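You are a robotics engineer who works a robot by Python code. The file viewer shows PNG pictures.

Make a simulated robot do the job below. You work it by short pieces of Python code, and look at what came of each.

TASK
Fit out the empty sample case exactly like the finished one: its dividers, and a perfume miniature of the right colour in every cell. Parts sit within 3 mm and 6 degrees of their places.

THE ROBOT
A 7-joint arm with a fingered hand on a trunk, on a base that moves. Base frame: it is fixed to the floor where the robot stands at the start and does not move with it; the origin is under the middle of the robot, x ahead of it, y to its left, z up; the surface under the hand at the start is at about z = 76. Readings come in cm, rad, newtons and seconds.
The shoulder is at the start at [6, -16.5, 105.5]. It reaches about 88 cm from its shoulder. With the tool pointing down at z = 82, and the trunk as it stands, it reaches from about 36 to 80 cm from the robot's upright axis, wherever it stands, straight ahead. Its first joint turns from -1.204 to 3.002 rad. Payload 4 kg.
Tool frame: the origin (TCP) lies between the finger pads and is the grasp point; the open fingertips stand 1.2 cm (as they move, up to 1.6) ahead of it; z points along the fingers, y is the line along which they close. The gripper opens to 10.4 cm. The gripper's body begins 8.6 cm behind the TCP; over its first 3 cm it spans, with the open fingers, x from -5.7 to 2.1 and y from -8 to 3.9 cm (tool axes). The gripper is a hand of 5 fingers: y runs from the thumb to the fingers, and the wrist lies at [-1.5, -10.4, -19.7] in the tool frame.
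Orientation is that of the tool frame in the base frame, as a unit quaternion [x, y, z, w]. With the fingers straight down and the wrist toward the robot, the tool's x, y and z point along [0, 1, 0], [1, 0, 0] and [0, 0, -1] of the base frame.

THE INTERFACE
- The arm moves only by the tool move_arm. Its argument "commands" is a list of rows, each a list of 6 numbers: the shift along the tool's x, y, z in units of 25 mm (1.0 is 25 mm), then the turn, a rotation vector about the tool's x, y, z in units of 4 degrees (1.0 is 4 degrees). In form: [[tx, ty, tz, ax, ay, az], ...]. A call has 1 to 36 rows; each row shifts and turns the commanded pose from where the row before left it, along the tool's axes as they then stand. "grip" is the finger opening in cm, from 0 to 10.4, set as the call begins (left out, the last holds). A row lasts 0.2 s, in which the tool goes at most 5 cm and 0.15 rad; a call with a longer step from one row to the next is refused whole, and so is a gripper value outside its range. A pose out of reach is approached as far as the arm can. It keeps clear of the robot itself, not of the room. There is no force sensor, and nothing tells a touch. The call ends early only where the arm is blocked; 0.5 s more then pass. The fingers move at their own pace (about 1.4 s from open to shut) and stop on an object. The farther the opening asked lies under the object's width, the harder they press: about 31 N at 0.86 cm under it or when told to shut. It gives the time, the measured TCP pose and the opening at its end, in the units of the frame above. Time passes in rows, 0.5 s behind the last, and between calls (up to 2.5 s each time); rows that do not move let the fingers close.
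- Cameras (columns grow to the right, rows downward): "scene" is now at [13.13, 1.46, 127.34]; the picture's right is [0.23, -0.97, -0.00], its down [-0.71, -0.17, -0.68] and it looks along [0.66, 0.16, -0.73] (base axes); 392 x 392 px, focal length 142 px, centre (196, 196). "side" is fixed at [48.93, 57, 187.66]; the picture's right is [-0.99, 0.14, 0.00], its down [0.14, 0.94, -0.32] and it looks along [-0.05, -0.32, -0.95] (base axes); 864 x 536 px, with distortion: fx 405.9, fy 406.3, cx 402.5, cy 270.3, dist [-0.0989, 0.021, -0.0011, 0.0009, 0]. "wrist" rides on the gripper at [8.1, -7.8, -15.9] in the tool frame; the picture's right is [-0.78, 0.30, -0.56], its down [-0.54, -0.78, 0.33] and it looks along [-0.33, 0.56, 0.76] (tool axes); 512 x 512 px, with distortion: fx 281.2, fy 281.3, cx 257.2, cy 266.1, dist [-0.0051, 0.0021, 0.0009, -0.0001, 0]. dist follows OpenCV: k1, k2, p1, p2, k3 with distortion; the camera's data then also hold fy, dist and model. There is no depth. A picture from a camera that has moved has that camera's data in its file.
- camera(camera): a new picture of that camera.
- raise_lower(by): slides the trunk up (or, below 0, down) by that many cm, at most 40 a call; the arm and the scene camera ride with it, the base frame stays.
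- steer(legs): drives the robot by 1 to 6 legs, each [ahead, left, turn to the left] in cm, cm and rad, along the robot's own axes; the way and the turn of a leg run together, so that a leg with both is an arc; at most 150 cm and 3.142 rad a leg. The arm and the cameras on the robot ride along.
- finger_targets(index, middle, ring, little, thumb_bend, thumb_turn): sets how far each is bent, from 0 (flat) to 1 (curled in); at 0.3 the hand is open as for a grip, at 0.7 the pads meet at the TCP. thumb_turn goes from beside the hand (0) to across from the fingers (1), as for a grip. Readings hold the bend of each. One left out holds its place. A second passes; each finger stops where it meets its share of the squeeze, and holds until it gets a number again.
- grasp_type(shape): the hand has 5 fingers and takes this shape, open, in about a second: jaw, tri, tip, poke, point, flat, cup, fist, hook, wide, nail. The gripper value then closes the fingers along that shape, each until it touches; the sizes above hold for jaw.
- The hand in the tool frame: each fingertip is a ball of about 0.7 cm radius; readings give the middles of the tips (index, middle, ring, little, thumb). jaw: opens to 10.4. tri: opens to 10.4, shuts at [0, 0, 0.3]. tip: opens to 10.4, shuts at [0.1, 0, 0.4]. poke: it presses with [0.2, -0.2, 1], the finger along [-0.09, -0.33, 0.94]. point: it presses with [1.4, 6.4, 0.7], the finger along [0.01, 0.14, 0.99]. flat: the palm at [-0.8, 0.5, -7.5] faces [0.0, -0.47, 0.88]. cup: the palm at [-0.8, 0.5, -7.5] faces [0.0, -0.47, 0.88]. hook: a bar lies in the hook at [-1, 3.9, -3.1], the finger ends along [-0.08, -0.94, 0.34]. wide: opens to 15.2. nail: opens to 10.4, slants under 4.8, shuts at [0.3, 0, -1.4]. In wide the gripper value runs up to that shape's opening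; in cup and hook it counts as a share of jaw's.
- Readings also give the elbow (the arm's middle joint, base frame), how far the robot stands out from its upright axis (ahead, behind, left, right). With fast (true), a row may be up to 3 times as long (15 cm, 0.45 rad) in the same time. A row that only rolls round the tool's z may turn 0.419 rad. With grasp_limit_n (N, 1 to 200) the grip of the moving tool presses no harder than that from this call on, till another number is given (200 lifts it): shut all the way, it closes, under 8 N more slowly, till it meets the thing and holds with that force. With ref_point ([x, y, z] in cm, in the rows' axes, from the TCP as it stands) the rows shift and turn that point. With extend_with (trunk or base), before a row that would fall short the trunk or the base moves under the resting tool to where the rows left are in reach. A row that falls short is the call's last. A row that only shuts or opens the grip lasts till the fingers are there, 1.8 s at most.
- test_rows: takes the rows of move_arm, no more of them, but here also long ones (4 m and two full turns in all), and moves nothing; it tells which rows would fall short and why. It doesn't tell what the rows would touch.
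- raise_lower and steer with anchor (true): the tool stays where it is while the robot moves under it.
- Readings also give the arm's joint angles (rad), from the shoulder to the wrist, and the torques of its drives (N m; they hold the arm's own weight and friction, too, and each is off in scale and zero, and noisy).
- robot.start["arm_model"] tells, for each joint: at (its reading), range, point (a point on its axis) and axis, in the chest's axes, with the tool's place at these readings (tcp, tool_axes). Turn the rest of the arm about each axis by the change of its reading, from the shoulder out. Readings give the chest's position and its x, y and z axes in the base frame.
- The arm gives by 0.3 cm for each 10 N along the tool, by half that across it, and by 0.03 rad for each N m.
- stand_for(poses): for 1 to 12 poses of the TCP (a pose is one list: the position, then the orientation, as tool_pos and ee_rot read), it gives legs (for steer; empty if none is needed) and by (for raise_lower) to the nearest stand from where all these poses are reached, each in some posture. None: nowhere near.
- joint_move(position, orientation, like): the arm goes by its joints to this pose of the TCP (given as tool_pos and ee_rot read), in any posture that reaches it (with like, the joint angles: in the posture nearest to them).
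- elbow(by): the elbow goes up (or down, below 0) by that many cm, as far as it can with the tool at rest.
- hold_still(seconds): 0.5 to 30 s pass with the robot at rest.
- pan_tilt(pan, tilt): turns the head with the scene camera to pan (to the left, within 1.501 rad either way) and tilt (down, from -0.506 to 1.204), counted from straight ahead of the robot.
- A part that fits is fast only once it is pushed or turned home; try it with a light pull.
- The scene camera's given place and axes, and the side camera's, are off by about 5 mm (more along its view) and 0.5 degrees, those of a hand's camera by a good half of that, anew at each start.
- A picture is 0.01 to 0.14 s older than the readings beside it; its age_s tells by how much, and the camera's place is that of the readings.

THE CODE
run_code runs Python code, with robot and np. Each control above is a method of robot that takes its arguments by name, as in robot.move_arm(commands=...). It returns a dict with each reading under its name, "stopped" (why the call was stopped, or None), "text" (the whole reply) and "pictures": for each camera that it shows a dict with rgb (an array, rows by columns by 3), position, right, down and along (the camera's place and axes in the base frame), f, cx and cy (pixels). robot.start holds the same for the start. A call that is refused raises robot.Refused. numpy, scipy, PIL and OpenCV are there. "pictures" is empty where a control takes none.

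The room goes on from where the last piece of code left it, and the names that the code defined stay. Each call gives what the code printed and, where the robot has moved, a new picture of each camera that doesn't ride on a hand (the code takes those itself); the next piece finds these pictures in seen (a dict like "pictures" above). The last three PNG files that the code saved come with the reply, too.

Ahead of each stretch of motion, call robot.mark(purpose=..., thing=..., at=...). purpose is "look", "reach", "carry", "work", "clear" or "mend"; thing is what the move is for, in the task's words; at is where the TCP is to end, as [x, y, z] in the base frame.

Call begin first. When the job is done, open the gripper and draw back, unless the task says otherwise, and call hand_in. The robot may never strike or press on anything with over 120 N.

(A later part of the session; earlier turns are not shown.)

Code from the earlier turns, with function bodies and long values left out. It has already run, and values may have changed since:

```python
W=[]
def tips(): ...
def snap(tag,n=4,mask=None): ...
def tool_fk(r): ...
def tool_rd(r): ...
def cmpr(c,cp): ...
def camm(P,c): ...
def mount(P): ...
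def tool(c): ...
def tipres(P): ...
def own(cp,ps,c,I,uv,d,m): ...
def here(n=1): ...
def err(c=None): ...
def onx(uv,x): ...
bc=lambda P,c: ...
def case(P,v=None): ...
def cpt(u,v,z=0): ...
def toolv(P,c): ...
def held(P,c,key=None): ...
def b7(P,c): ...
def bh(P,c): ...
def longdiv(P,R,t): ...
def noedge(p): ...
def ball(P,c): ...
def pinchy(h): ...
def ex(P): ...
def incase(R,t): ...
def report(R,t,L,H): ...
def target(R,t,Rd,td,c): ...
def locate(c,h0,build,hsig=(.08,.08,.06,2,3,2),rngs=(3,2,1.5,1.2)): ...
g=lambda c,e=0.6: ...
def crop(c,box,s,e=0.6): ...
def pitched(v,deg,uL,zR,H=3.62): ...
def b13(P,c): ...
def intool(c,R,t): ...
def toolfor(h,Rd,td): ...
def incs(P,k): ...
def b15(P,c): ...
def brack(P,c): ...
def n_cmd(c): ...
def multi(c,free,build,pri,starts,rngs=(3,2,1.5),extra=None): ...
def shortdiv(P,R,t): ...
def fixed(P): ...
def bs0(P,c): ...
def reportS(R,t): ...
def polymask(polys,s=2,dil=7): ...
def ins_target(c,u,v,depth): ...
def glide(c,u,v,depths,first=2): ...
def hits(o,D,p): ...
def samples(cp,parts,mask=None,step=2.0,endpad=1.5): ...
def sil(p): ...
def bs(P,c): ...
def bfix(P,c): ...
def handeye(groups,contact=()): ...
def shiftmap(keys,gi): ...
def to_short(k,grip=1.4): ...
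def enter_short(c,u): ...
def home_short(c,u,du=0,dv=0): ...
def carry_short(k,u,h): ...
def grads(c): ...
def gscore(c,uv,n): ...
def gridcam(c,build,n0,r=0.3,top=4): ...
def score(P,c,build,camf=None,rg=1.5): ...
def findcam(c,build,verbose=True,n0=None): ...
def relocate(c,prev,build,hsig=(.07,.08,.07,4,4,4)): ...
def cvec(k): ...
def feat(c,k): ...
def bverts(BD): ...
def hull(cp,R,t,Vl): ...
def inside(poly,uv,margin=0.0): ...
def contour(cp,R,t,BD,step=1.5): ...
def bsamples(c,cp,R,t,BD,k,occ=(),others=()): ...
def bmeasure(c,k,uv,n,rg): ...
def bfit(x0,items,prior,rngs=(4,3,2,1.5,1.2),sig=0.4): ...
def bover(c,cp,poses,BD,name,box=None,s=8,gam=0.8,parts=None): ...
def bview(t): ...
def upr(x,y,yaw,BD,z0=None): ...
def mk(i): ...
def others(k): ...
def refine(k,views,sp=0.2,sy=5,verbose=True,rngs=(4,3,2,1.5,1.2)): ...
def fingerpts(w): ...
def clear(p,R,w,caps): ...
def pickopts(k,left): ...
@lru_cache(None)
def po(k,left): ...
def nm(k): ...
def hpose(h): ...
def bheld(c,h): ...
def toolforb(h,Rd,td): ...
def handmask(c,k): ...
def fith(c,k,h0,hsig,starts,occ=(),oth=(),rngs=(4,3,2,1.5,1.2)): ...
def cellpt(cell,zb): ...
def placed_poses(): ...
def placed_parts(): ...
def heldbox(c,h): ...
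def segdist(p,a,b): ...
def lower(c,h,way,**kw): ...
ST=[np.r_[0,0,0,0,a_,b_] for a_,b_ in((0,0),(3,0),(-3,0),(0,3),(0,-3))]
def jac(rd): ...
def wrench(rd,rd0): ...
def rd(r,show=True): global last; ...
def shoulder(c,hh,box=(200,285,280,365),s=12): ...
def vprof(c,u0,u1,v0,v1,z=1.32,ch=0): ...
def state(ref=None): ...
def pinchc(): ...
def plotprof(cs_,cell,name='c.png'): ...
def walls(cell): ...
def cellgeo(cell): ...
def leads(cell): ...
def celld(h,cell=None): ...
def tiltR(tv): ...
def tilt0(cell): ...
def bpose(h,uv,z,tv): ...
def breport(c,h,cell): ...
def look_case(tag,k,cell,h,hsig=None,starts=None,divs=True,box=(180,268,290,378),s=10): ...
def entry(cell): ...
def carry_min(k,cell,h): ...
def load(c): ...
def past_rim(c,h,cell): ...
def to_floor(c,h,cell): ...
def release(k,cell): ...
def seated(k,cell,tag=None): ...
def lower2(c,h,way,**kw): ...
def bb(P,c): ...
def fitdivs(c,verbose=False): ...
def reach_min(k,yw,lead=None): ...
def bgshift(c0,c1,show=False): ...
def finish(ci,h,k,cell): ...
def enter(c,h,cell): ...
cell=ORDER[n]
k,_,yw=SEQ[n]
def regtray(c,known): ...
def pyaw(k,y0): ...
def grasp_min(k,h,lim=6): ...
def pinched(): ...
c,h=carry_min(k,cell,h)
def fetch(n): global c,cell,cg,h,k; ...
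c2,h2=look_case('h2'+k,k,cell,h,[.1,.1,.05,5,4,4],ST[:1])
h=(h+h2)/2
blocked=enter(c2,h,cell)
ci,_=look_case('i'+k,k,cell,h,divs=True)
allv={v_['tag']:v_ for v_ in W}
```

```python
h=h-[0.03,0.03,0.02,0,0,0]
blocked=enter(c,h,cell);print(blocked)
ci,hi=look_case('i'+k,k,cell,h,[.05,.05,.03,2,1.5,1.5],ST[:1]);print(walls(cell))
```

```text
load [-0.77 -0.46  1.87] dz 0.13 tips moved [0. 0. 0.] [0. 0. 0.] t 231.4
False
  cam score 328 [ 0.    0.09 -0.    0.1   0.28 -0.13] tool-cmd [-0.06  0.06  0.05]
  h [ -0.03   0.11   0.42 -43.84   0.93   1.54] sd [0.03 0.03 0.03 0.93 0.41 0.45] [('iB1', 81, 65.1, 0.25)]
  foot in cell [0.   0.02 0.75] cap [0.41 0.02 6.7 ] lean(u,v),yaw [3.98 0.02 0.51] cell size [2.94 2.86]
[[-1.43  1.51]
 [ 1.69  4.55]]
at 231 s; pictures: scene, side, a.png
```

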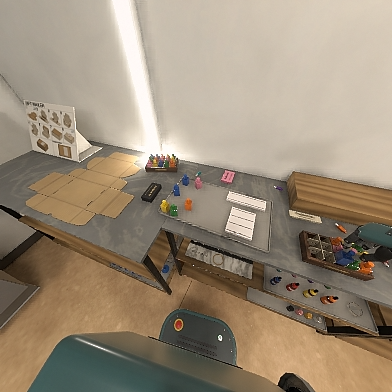

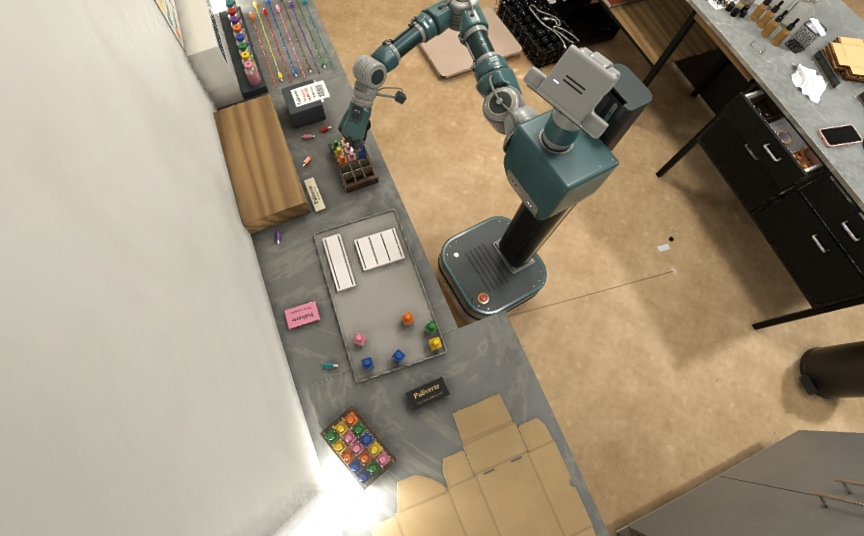

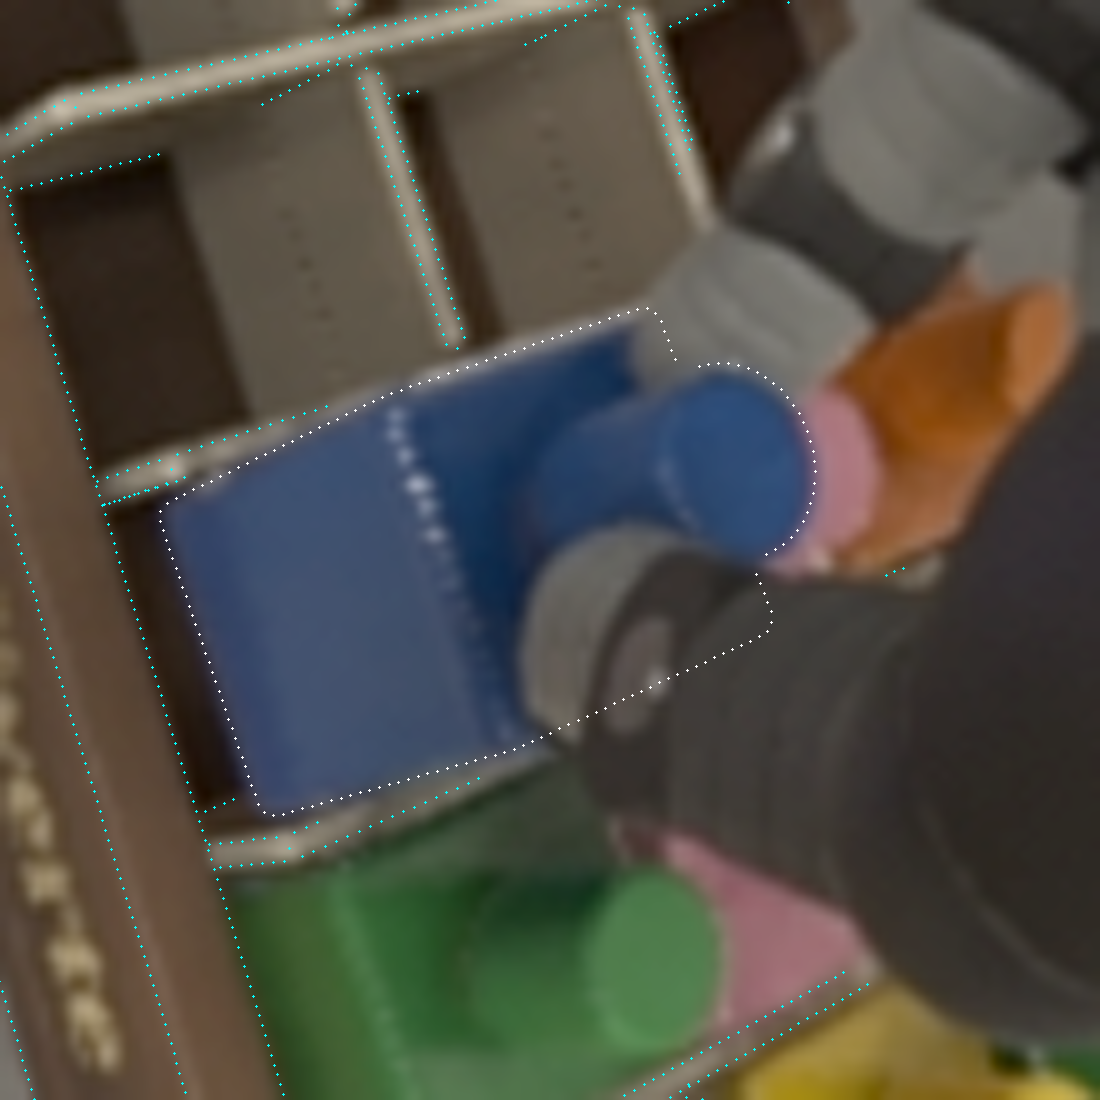

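```python
ok=finish(ci,h,k,cell)
```

```text
load [-0.14 -0.13  0.07] dz 0.07 tips moved [0. 0. 0.] [0. 0. 0.] t 232.2
  load [1.06 0.08 0.9 ] dz -0.03 tips moved [0. 0. 0.] [0. 0. 0.] t 233.2
  cam score 318 [ 0.    0.24  0.04  0.13  0.17 -0.24] tool-cmd [-0.07 -0.01 -0.02]
  seated (u,v,z,yaw) [-0.02  0.03  0.1  -0.96] [0.01 0.07 0.09 0.91] [('rB1', 42, 37.9, 0.12)]
at 235 s; pictures: scene, side, b.png
```

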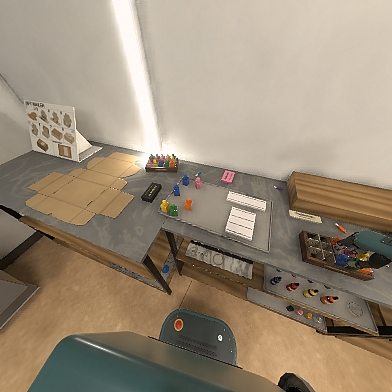

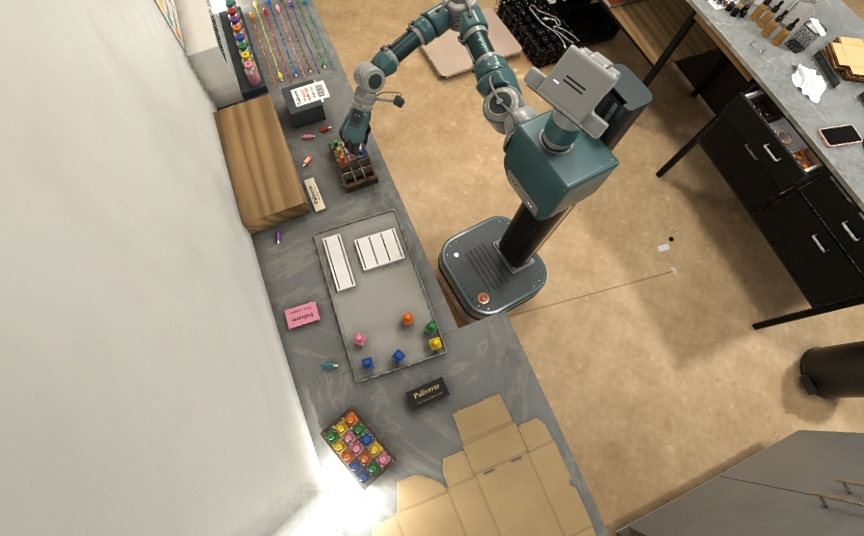

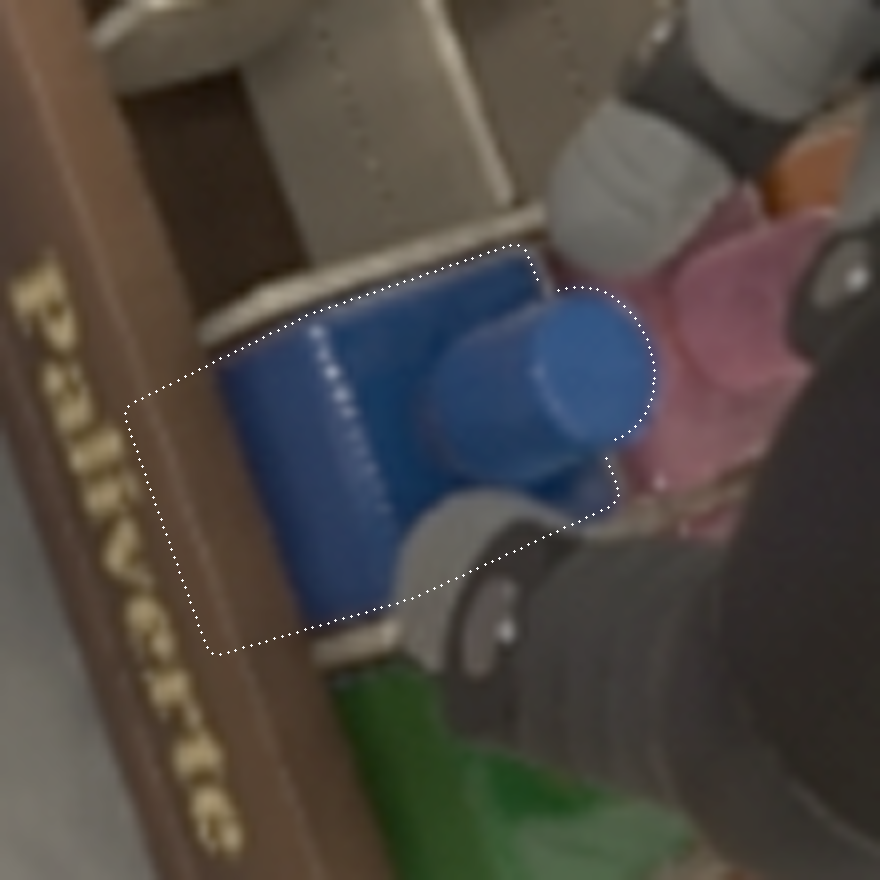

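```python
fetch(9)
```

```text
9 (1, -1) B2 85.7909176206831 [47.69 43.86 40.79] (array([-1.,  0.]), array([0., 1.])) B
t 240.0 cmd [47.56 43.95 82.28] dev [ 0.14 -0.05 -0.1 ] drot [-0.   -0.11 -0.03] open 2.28 stop None q [1.299, 0.045, -1.255, 1.234, 1.229, -1.108, -0.04] chest z 105.68
  h [ -0.02   0.09   0.4  -45.47   0.23   0.12] sd [0.03 0.03 0.05 1.01 0.26 0.27] [('gB2', 77, 61.1, 0.22)]
open 0.84 t 241.3
tips [0.09, 1.27, 0.45] [-1.0, -0.3, -5.04] [-0.03, -1.2, 0.27] bend [0.65, 0.95, 0.98, 0.99, 0.67, 1.0]
  h [  0.1    0.1    0.42 -43.12  -0.34   1.16] sd [0.05 0.04 0.04 0.99 0.51 0.63] [('cB2', 79, 63.7, 0.22)]
near False True
t 246.9 cmd [ 55.94 -15.36  87.01] dev [ 0.08 -0.09 -0.06] drot [0.07 0.2  0.14] open 0.83 stop None q [0.883, 1.686, -0.956, 1.829, 2.147, -0.859, -0.642] chest z 105.45
open 0.83
tips [0.09, 1.27, 0.45] [-0.78, -0.21, -5.94] [-0.03, -1.2, 0.27] bend [0.65, 1.0, 1.0, 1.0, 0.67, 1.0]
  cam score 310 [-0.09 -0.02 -0.02  0.5  -0.31 -0.08] tool-cmd [-0.04 -0.04  0.03]
  h [  0.07   0.07   0.44 -42.79  -0.     2.56] sd [0.05 0.03 0.05 0.93 0.45 0.58] [('hB2', 81, 68.5, 0.19)]
  foot in cell [ 0.07 -0.1   2.14] cap [-0.76 -0.11  8.04] lean(u,v),yaw [-8.02 -0.02  0.38] cell size [2.87 2.93]
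at 247 s; pictures: scene, side, b.png, a.png
```

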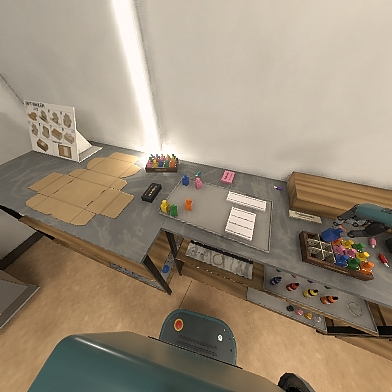

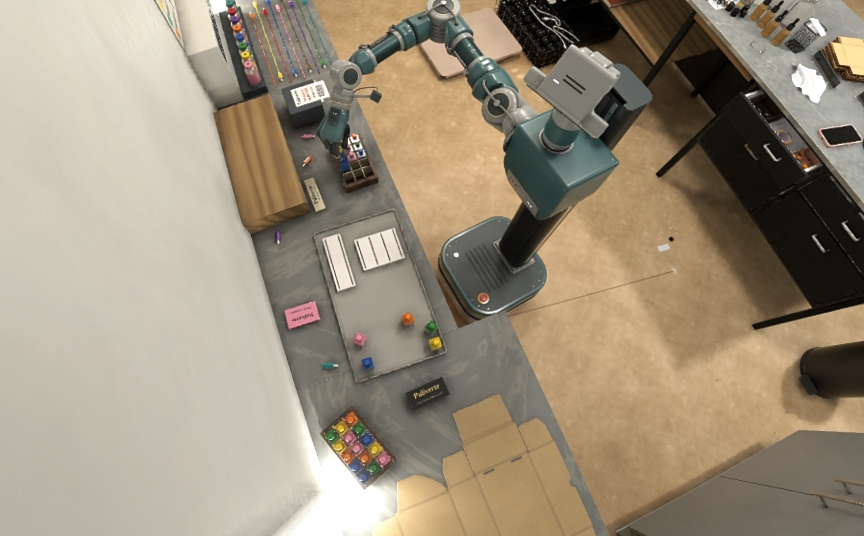

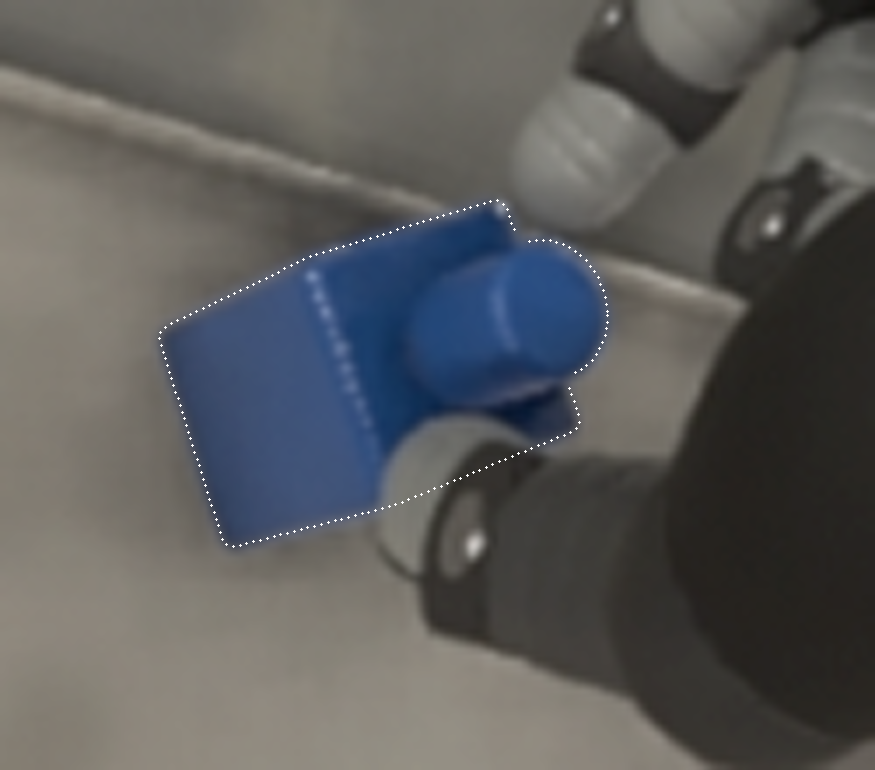

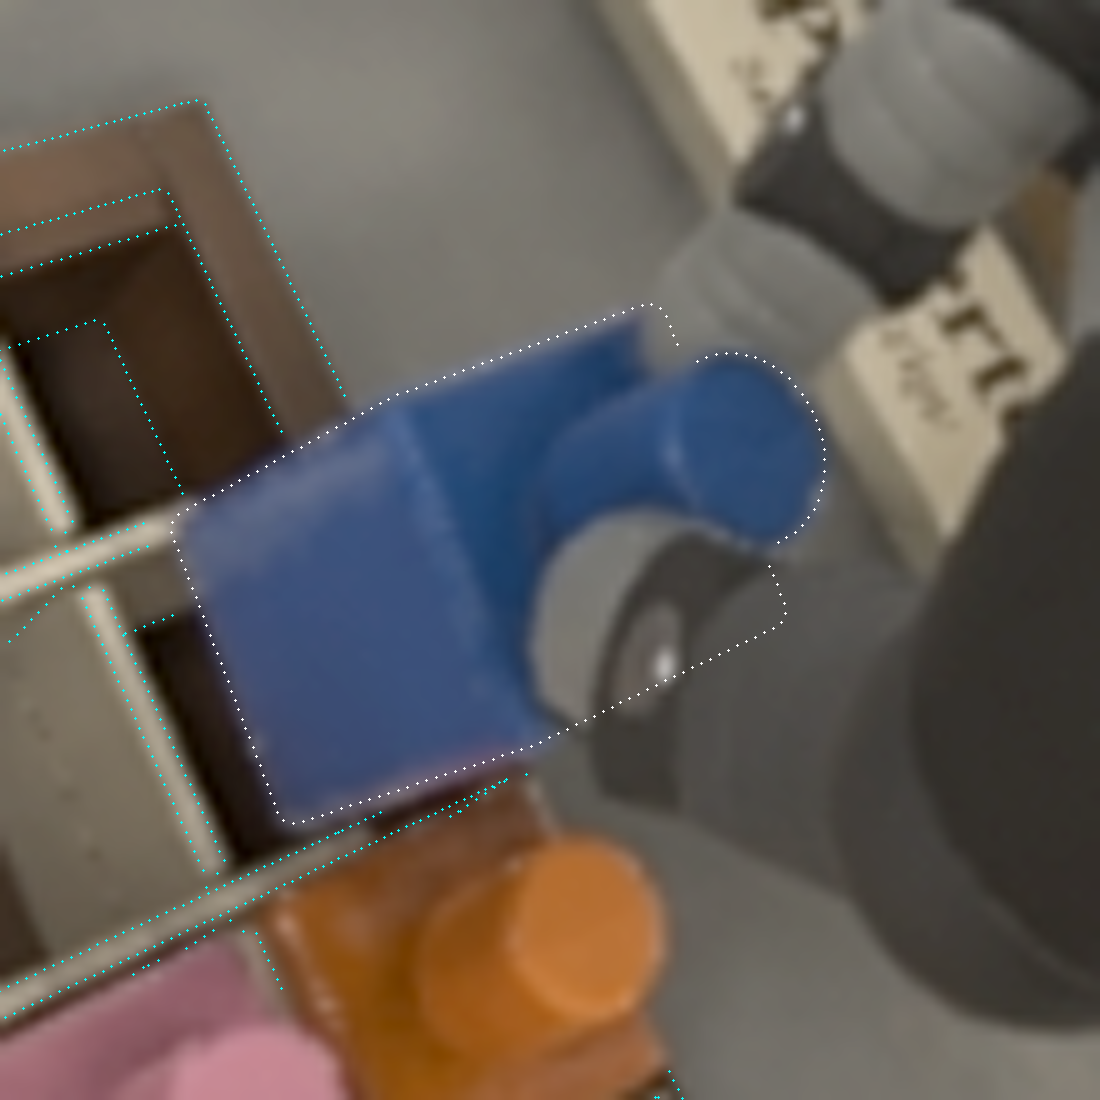

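```python
h=h-[0.03,0.03,0.02,0,0,0]
blocked=enter(c,h,cell);print(blocked)
ci,_=look_case('i'+k,k,cell,h,divs=True);print(walls(cell))
plotprof([ci],cell)
```

```text
load [-1.16 -0.05  1.13] dz -0.04 tips moved [0. 0. 0.] [0. 0. 0.] t 248.2
False
  cam score 305 [-0.03  0.02 -0.06  0.41  0.04 -0.27] tool-cmd [ 0.03 -0.04 -0.04]
  foot in cell [-0.08  0.02  0.63] cap [-0.46  0.03  6.58] lean(u,v),yaw [-3.67  0.11 -0.12] cell size [2.92 2.93]
[[ 1.62  4.54]
 [-4.55 -1.62]]
at 248 s; pictures: scene, side, a.png, c.png
```

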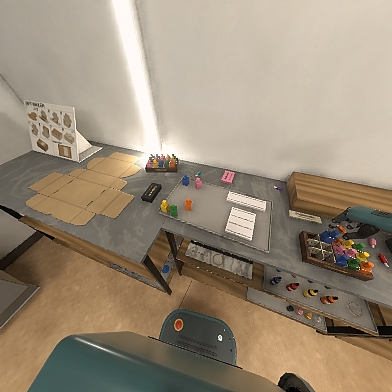

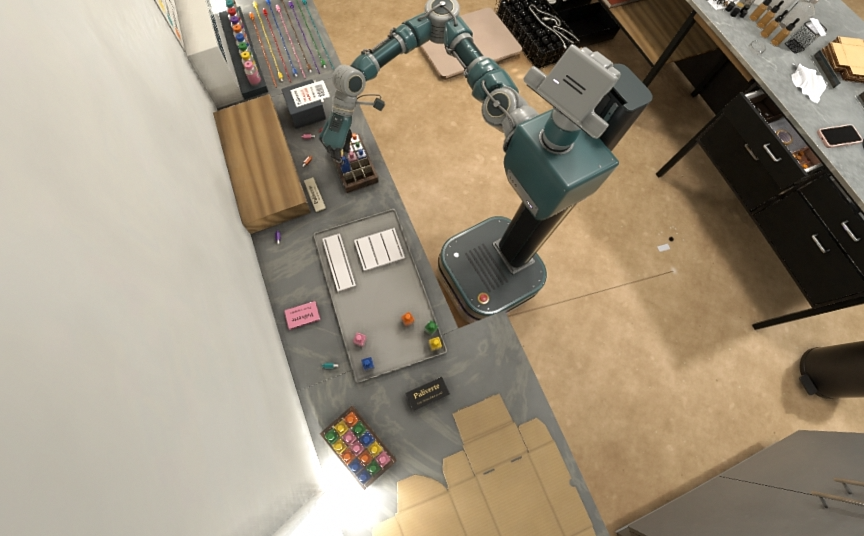

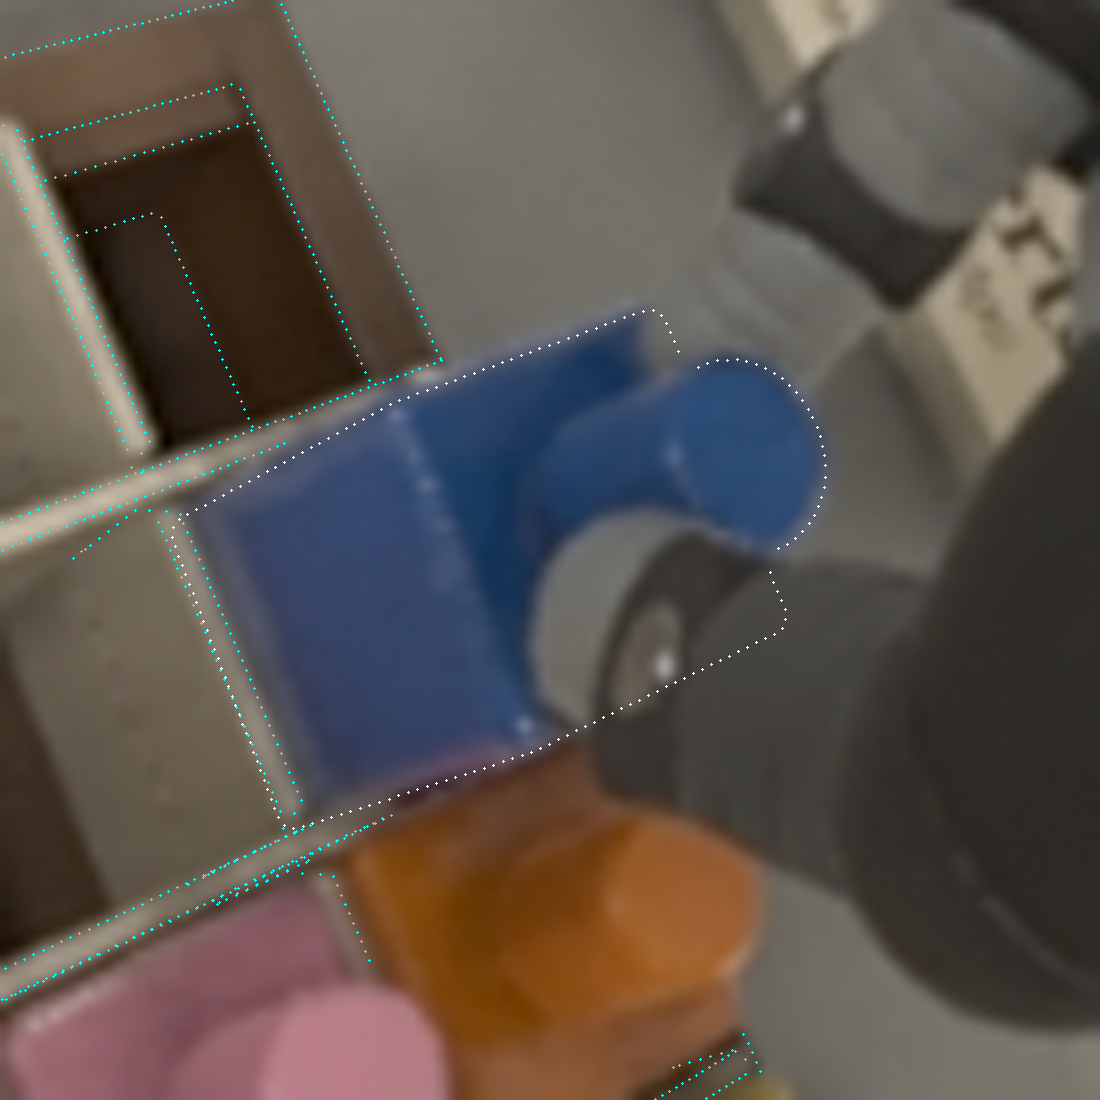

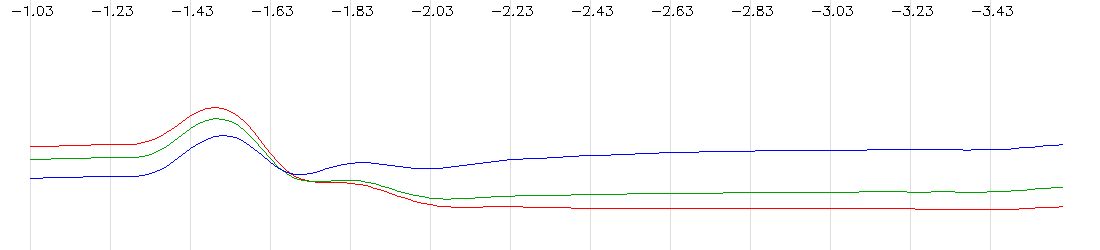

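```python
ok=finish(ci,h,k,cell)
```

```text
load [ 0.67 -1.27 -1.2 ] dz 0.08 tips moved [0. 0. 0.] [0. 0. 0.] t 249.2
  load [ 0.22 -0.51 -0.88] dz -0.03 tips moved [0. 0. 0.] [0. 0. 0.] t 250.1
  cam score 304 [-0.    0.08 -0.02  0.45 -0.   -0.01] tool-cmd [0.02 0.1  0.01]
  seated (u,v,z,yaw) [0.11 0.01 0.04 0.02] [0.02 0.08 0.1  1.13] [('rB2', 33, 29.4, 0.19)]
at 252 s; pictures: scene, side, b.png
```

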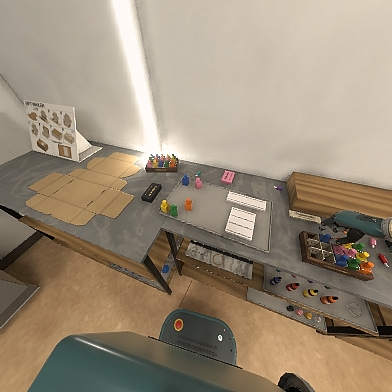

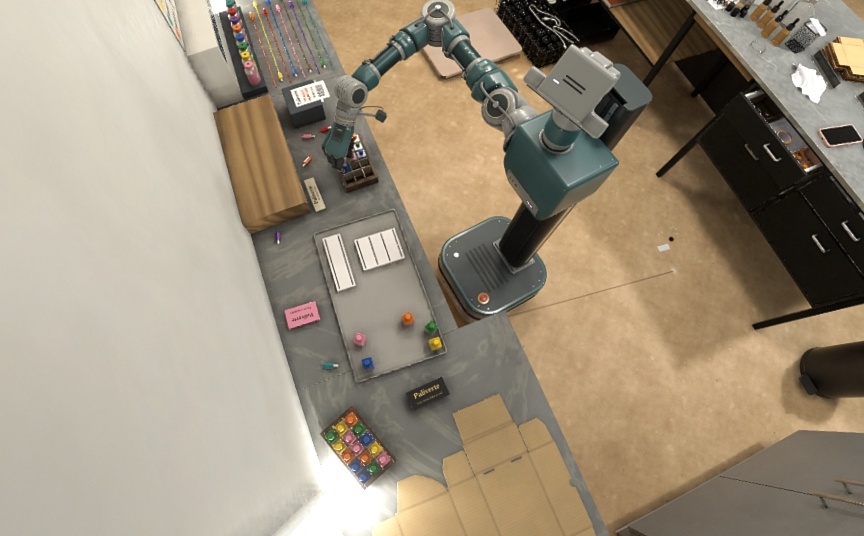

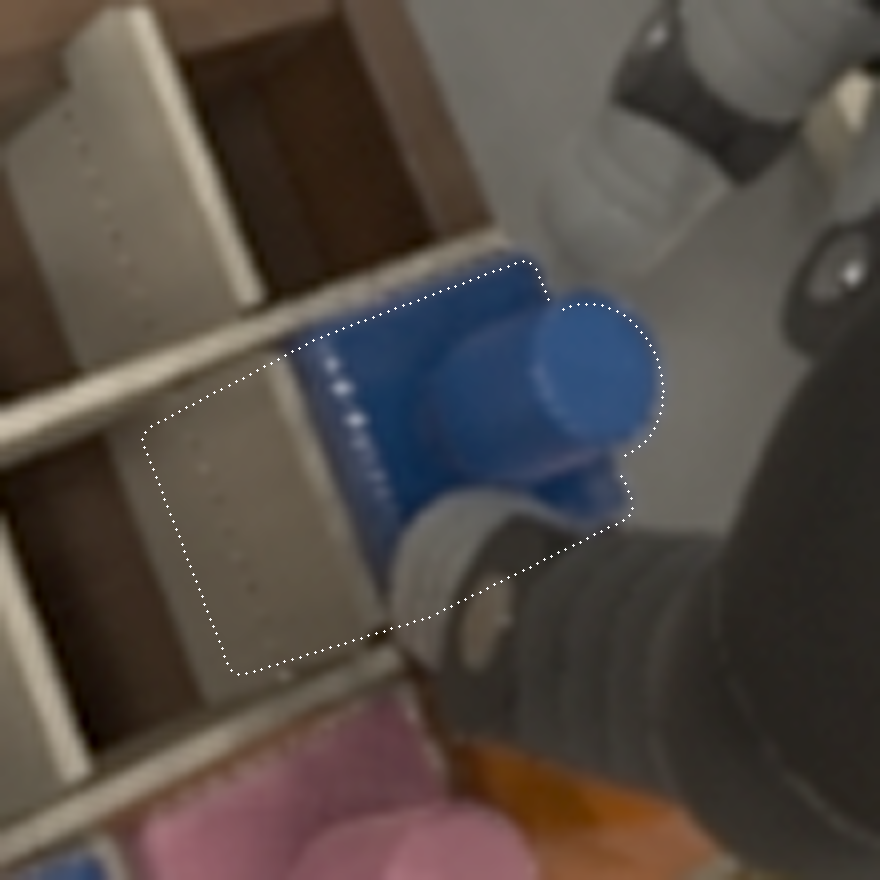

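```python
fetch(10)
```

```text
10 (1, 0) O3 69.57922698108364 [43.8  34.26 24.58] (array([-1., -1.]), array([0., 0.])) O
t 256.3 cmd [43.7  34.38 82.28] dev [ 0.07  0.01 -0.13] drot [ 0.04  0.23 -0.09] open 2.04 stop None q [1.182, 0.305, -1.225, 1.78, 0.934, -1.278, 0.499] chest z 105.72
  h [ -0.17  -0.     0.44 -45.05  -0.26   0.22] sd [0.03 0.03 0.05 0.86 0.24 0.25] [('gO3', 81, 75.7, 0.12)]
open 0.41 t 258.2
tips [0.07, 1.23, 0.44] [-0.83, -0.29, -5.73] [-0.05, -1.19, 0.43] bend [0.65, 1.0, 1.0, 1.0, 0.68, 1.0]
  h [  0.02   0.02   0.44 -42.72  -0.5    1.09] sd [0.04 0.03 0.04 0.91 0.4  0.51] [('cO3', 78, 74.4, 0.08)]
near False True
t 263.1 cmd [ 53.24 -15.73  87.11] dev [-0.07  0.01 -0.25] drot [-0.17 -0.07  0.09] open 0.39 stop None q [0.794, 1.705, -0.853, 1.861, 2.124, -0.963, -0.541] chest z 105.34
open 0.39
tips [0.07, 1.23, 0.44] [-0.78, -0.22, -5.8] [-0.05, -1.19, 0.43] bend [0.65, 1.0, 1.0, 1.0, 0.69, 1.0]
  cam score 291 [-0.05  0.01  0.    0.41  0.04 -0.3 ] tool-cmd [-0.02  0.09 -0.11]
  h [ -0.01   0.01   0.43 -45.77   0.21   1.76] sd [0.04 0.03 0.04 0.91 0.41 0.51] [('hO3', 80, 74.0, 0.15)]
  foot in cell [0.26 0.12 2.1 ] cap [-0.52 -0.58  7.97] lean(u,v),yaw [-7.35 -6.92 -3.05] cell size [2.88 2.87]
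at 263 s; pictures: scene, side, b.png, a.png
```

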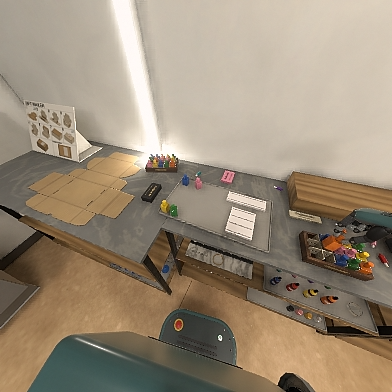

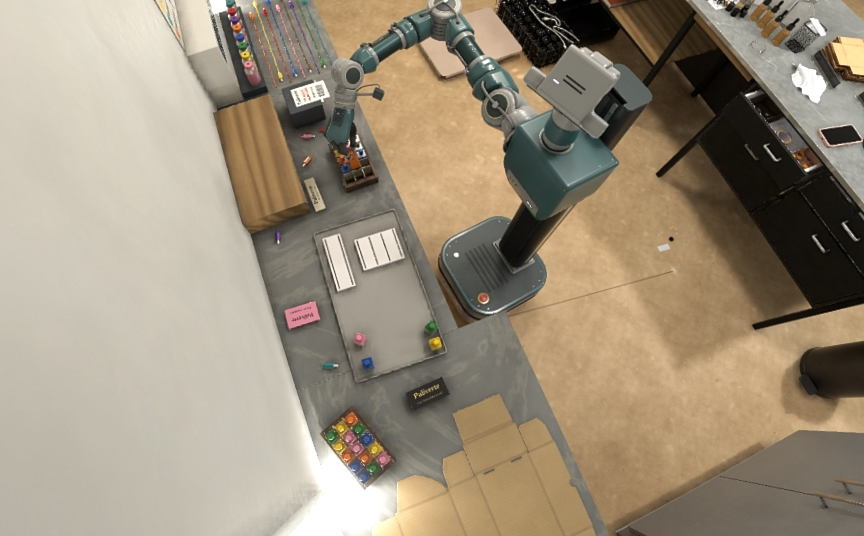

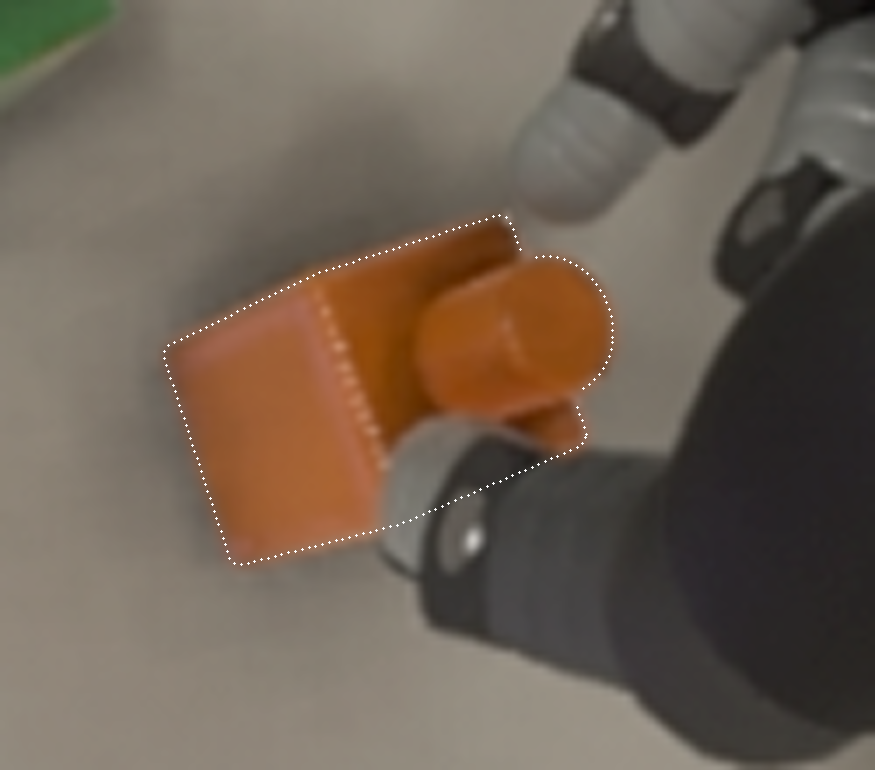

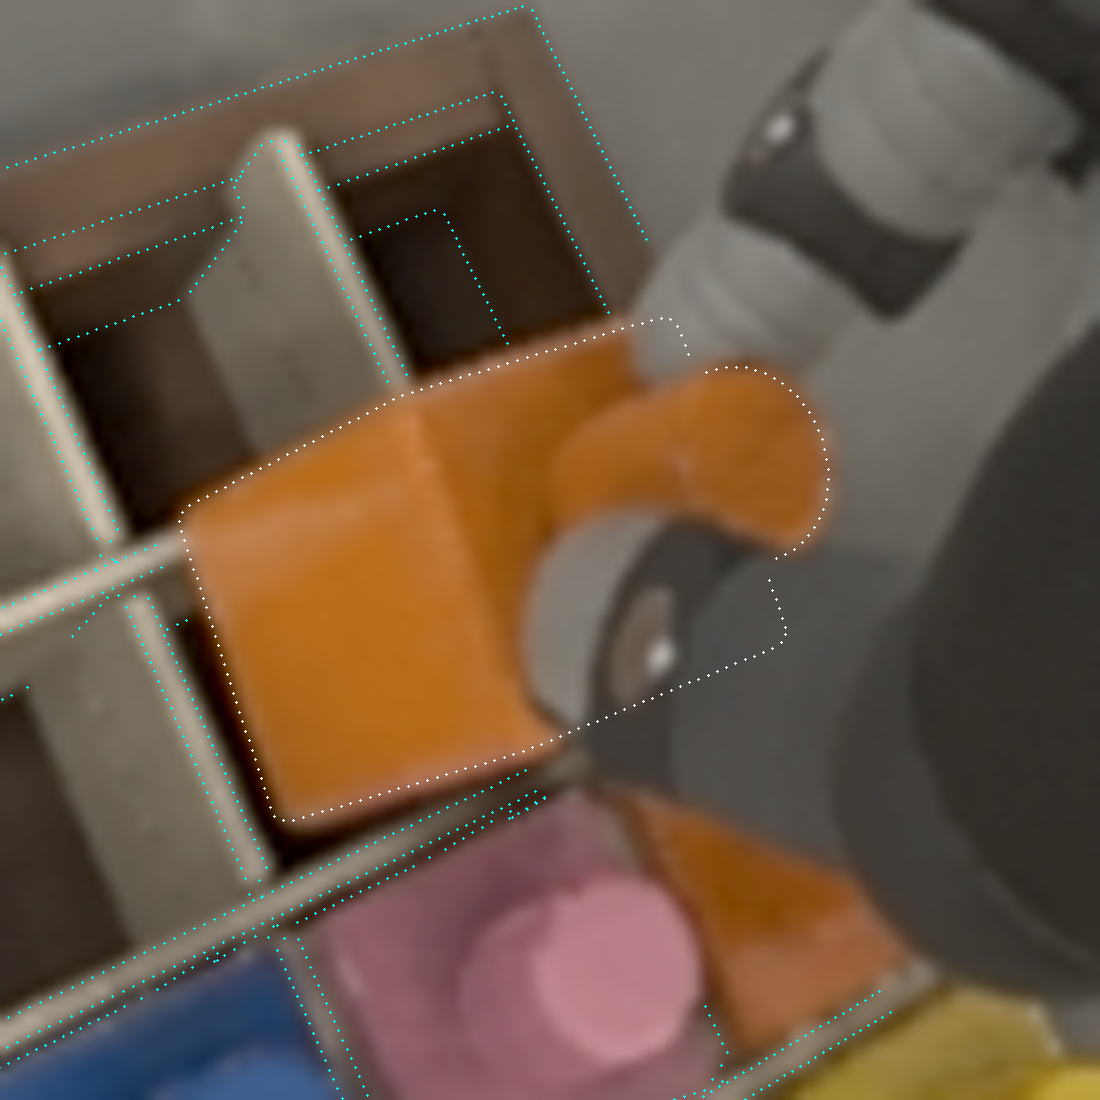

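```python
blocked=enter(c,h,cell);print(blocked)
ci,_=look_case('i'+k,k,cell,h,divs=True);print(walls(cell))
```

```text
load [-2.47 -1.47  2.57] dz 0.14 tips moved [0. 0. 0.] [ 0.22 -0.03 -0.04] t 264.6
False
  cam score 299 [-0.09  0.08  0.01  0.31  0.06 -0.36] tool-cmd [-0.11  0.09 -0.04]
  foot in cell [-0.02  0.    0.78] cap [-0.37 -0.33  6.72] lean(u,v),yaw [-3.36 -3.19 -0.17] cell size [2.91 2.9 ]
[[ 1.65  4.56]
 [-1.43  1.48]]
at 265 s; pictures: scene, side, a.png
```

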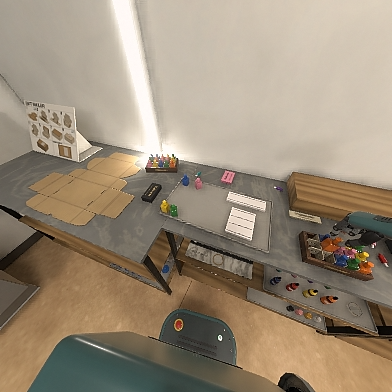

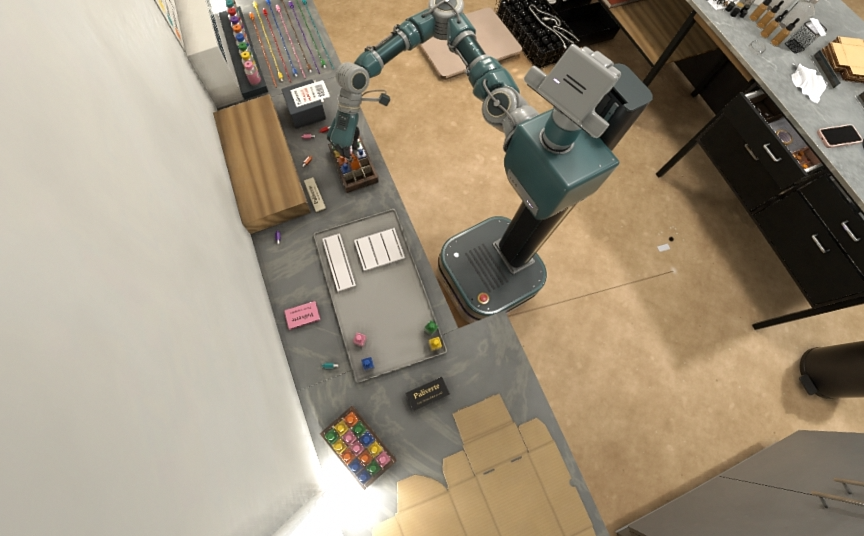

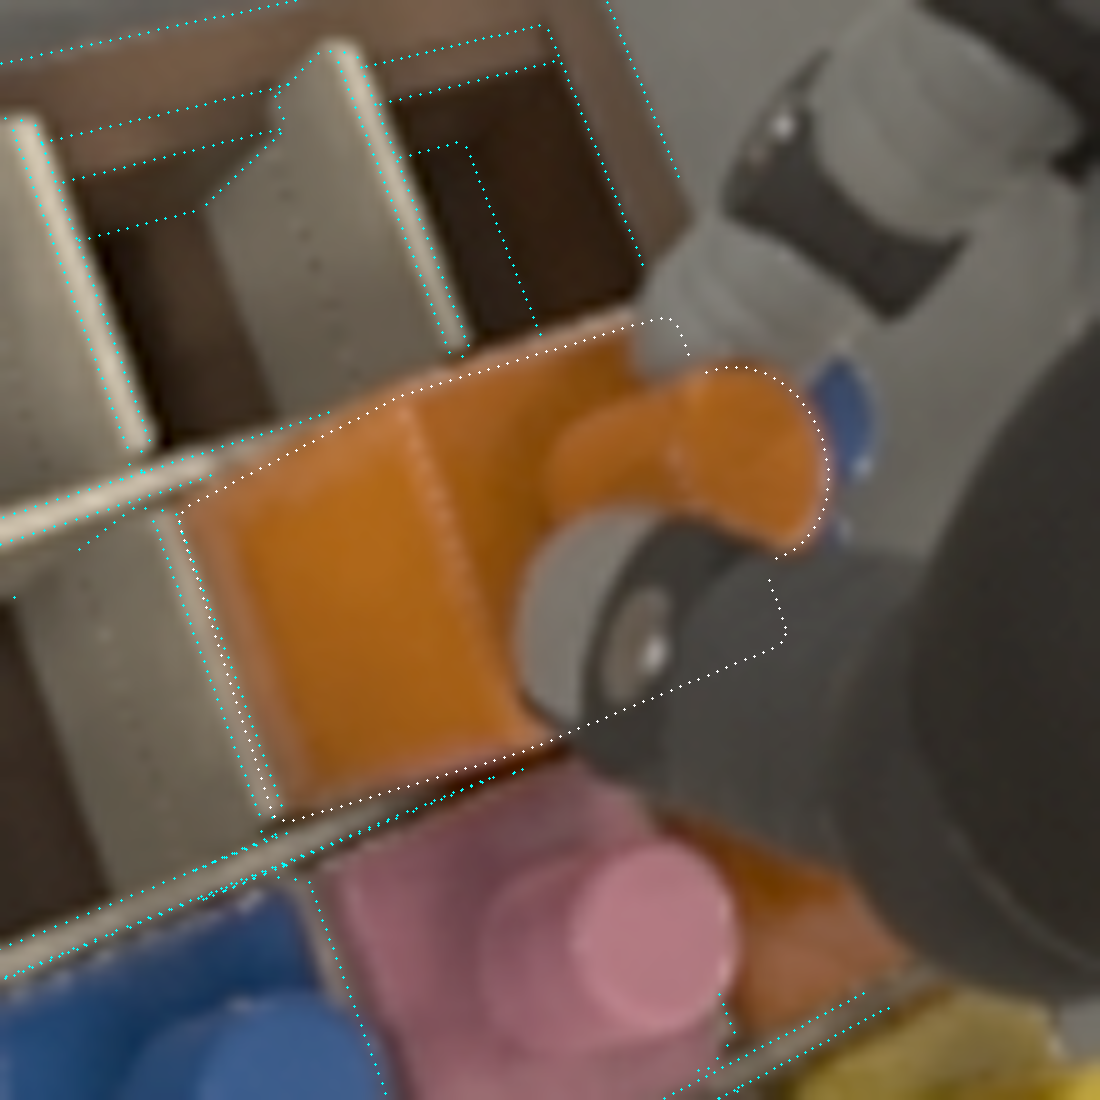

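```python
h=h+[0.02,0.07,0,0,0,0]
ok=finish(ci,h,k,cell)
```

```text
load [ 2.02  0.89 -0.72] dz 0.04 tips moved [0. 0. 0.] [0. 0. 0.] t 265.8
  cam score 301 [ 0.06  0.07  0.12  0.22  0.05 -0.08] tool-cmd [-0.06  0.1  -0.08]
  seated (u,v,z,yaw) [-0.06 -0.01  0.07 -0.61] [0.02 0.08 0.1  1.3 ] [('rO3', 31, 27.6, 0.16)]
at 267 s; pictures: scene, side, b.png
```

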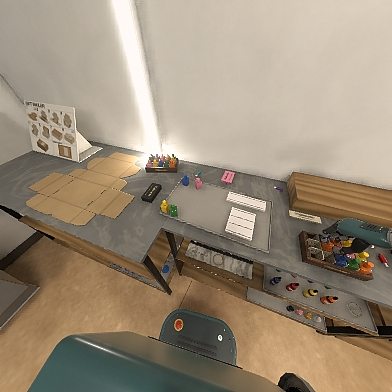

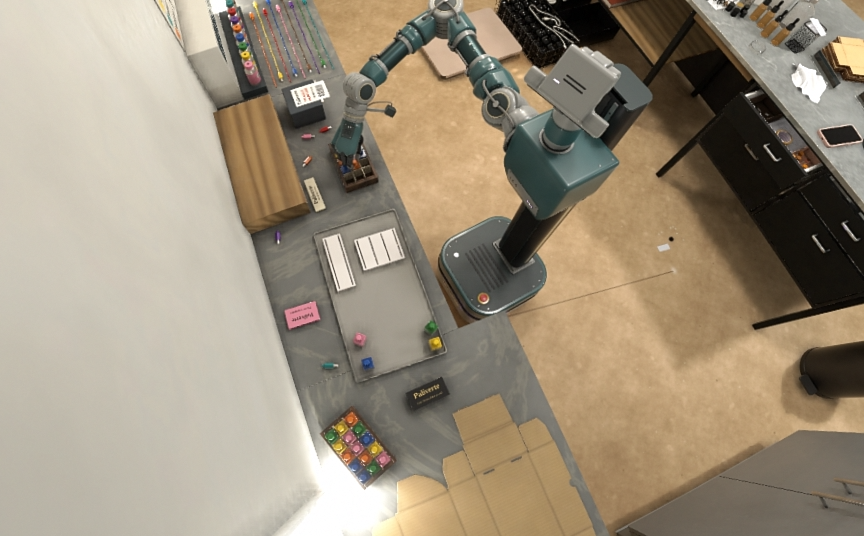

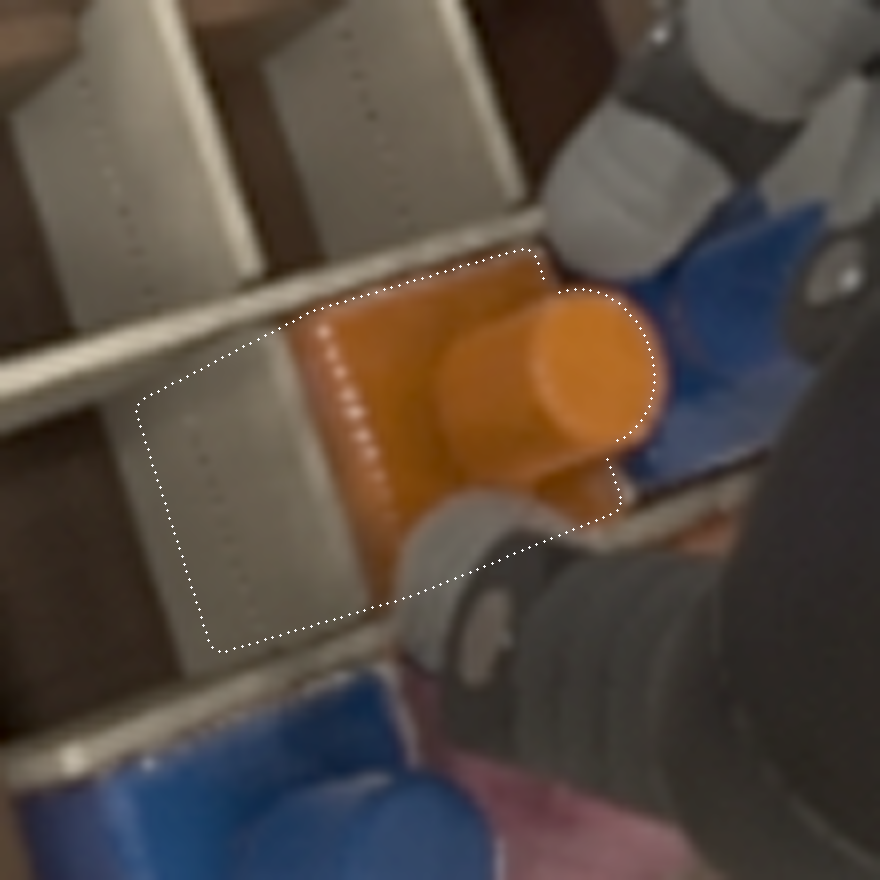

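```python
fetch(11)
```

```text
11 (1, 1) Y3 52.659732090244134 [37.54 41.92  7.66] (array([1., 0.]), array([ 0., -1.])) Y
t 272.3 cmd [37.47 42.07 82.28] dev [-0.    0.06 -0.07] drot [-0.  0. -0.] open 2.47 stop None q [1.175, -0.005, -1.285, 1.682, 0.654, -1.506, 0.934] chest z 105.59
  h [ -0.06  -0.02   0.37 -44.01  -0.11   0.03] sd [0.03 0.03 0.05 0.9  0.24 0.25] [('gY3', 78, 74.2, 0.09)]
open 0.96 t 273.8
tips [0.1, 1.02, 0.35] [-0.74, -0.39, -5.28] [0.0, -1.34, 0.29] bend [0.67, 0.97, 0.98, 1.0, 0.65, 1.0]
  h [ -0.13   0.01   0.37 -42.97  -0.02  -0.65] sd [0.04 0.03 0.04 0.92 0.43 0.49] [('cY3', 78, 71.8, 0.13)]
near True False
t 279.2 cmd [ 49.36 -15.3   87.07] dev [ 0.11 -0.1  -0.18] drot [ 0.25  0.15 -0.1 ] open 0.94 stop None q [0.967, 1.796, -0.986, 2.176, 1.693, -0.927, -0.25] chest z 105.74
open 0.94
tips [0.1, 1.02, 0.35] [-0.85, -0.26, -5.85] [0.0, -1.34, 0.29] bend [0.67, 1.0, 1.0, 1.0, 0.65, 1.0]
  cam score 306 [-0.08  0.12 -0.01  0.08  0.18 -0.23] tool-cmd [ 0.05  0.06 -0.02]
  h [ -0.11   0.     0.39 -40.88   1.62   1.01] sd [0.04 0.04 0.05 1.19 0.52 0.57] [('hY3', 82, 57.5, 0.24)]
  foot in cell [-0.    0.22  2.09] cap [0.74 0.09 8.  ] lean(u,v),yaw [ 7.14 -1.4   1.77] cell size [2.89 2.89]
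at 279 s; pictures: scene, side, b.png, a.png
```

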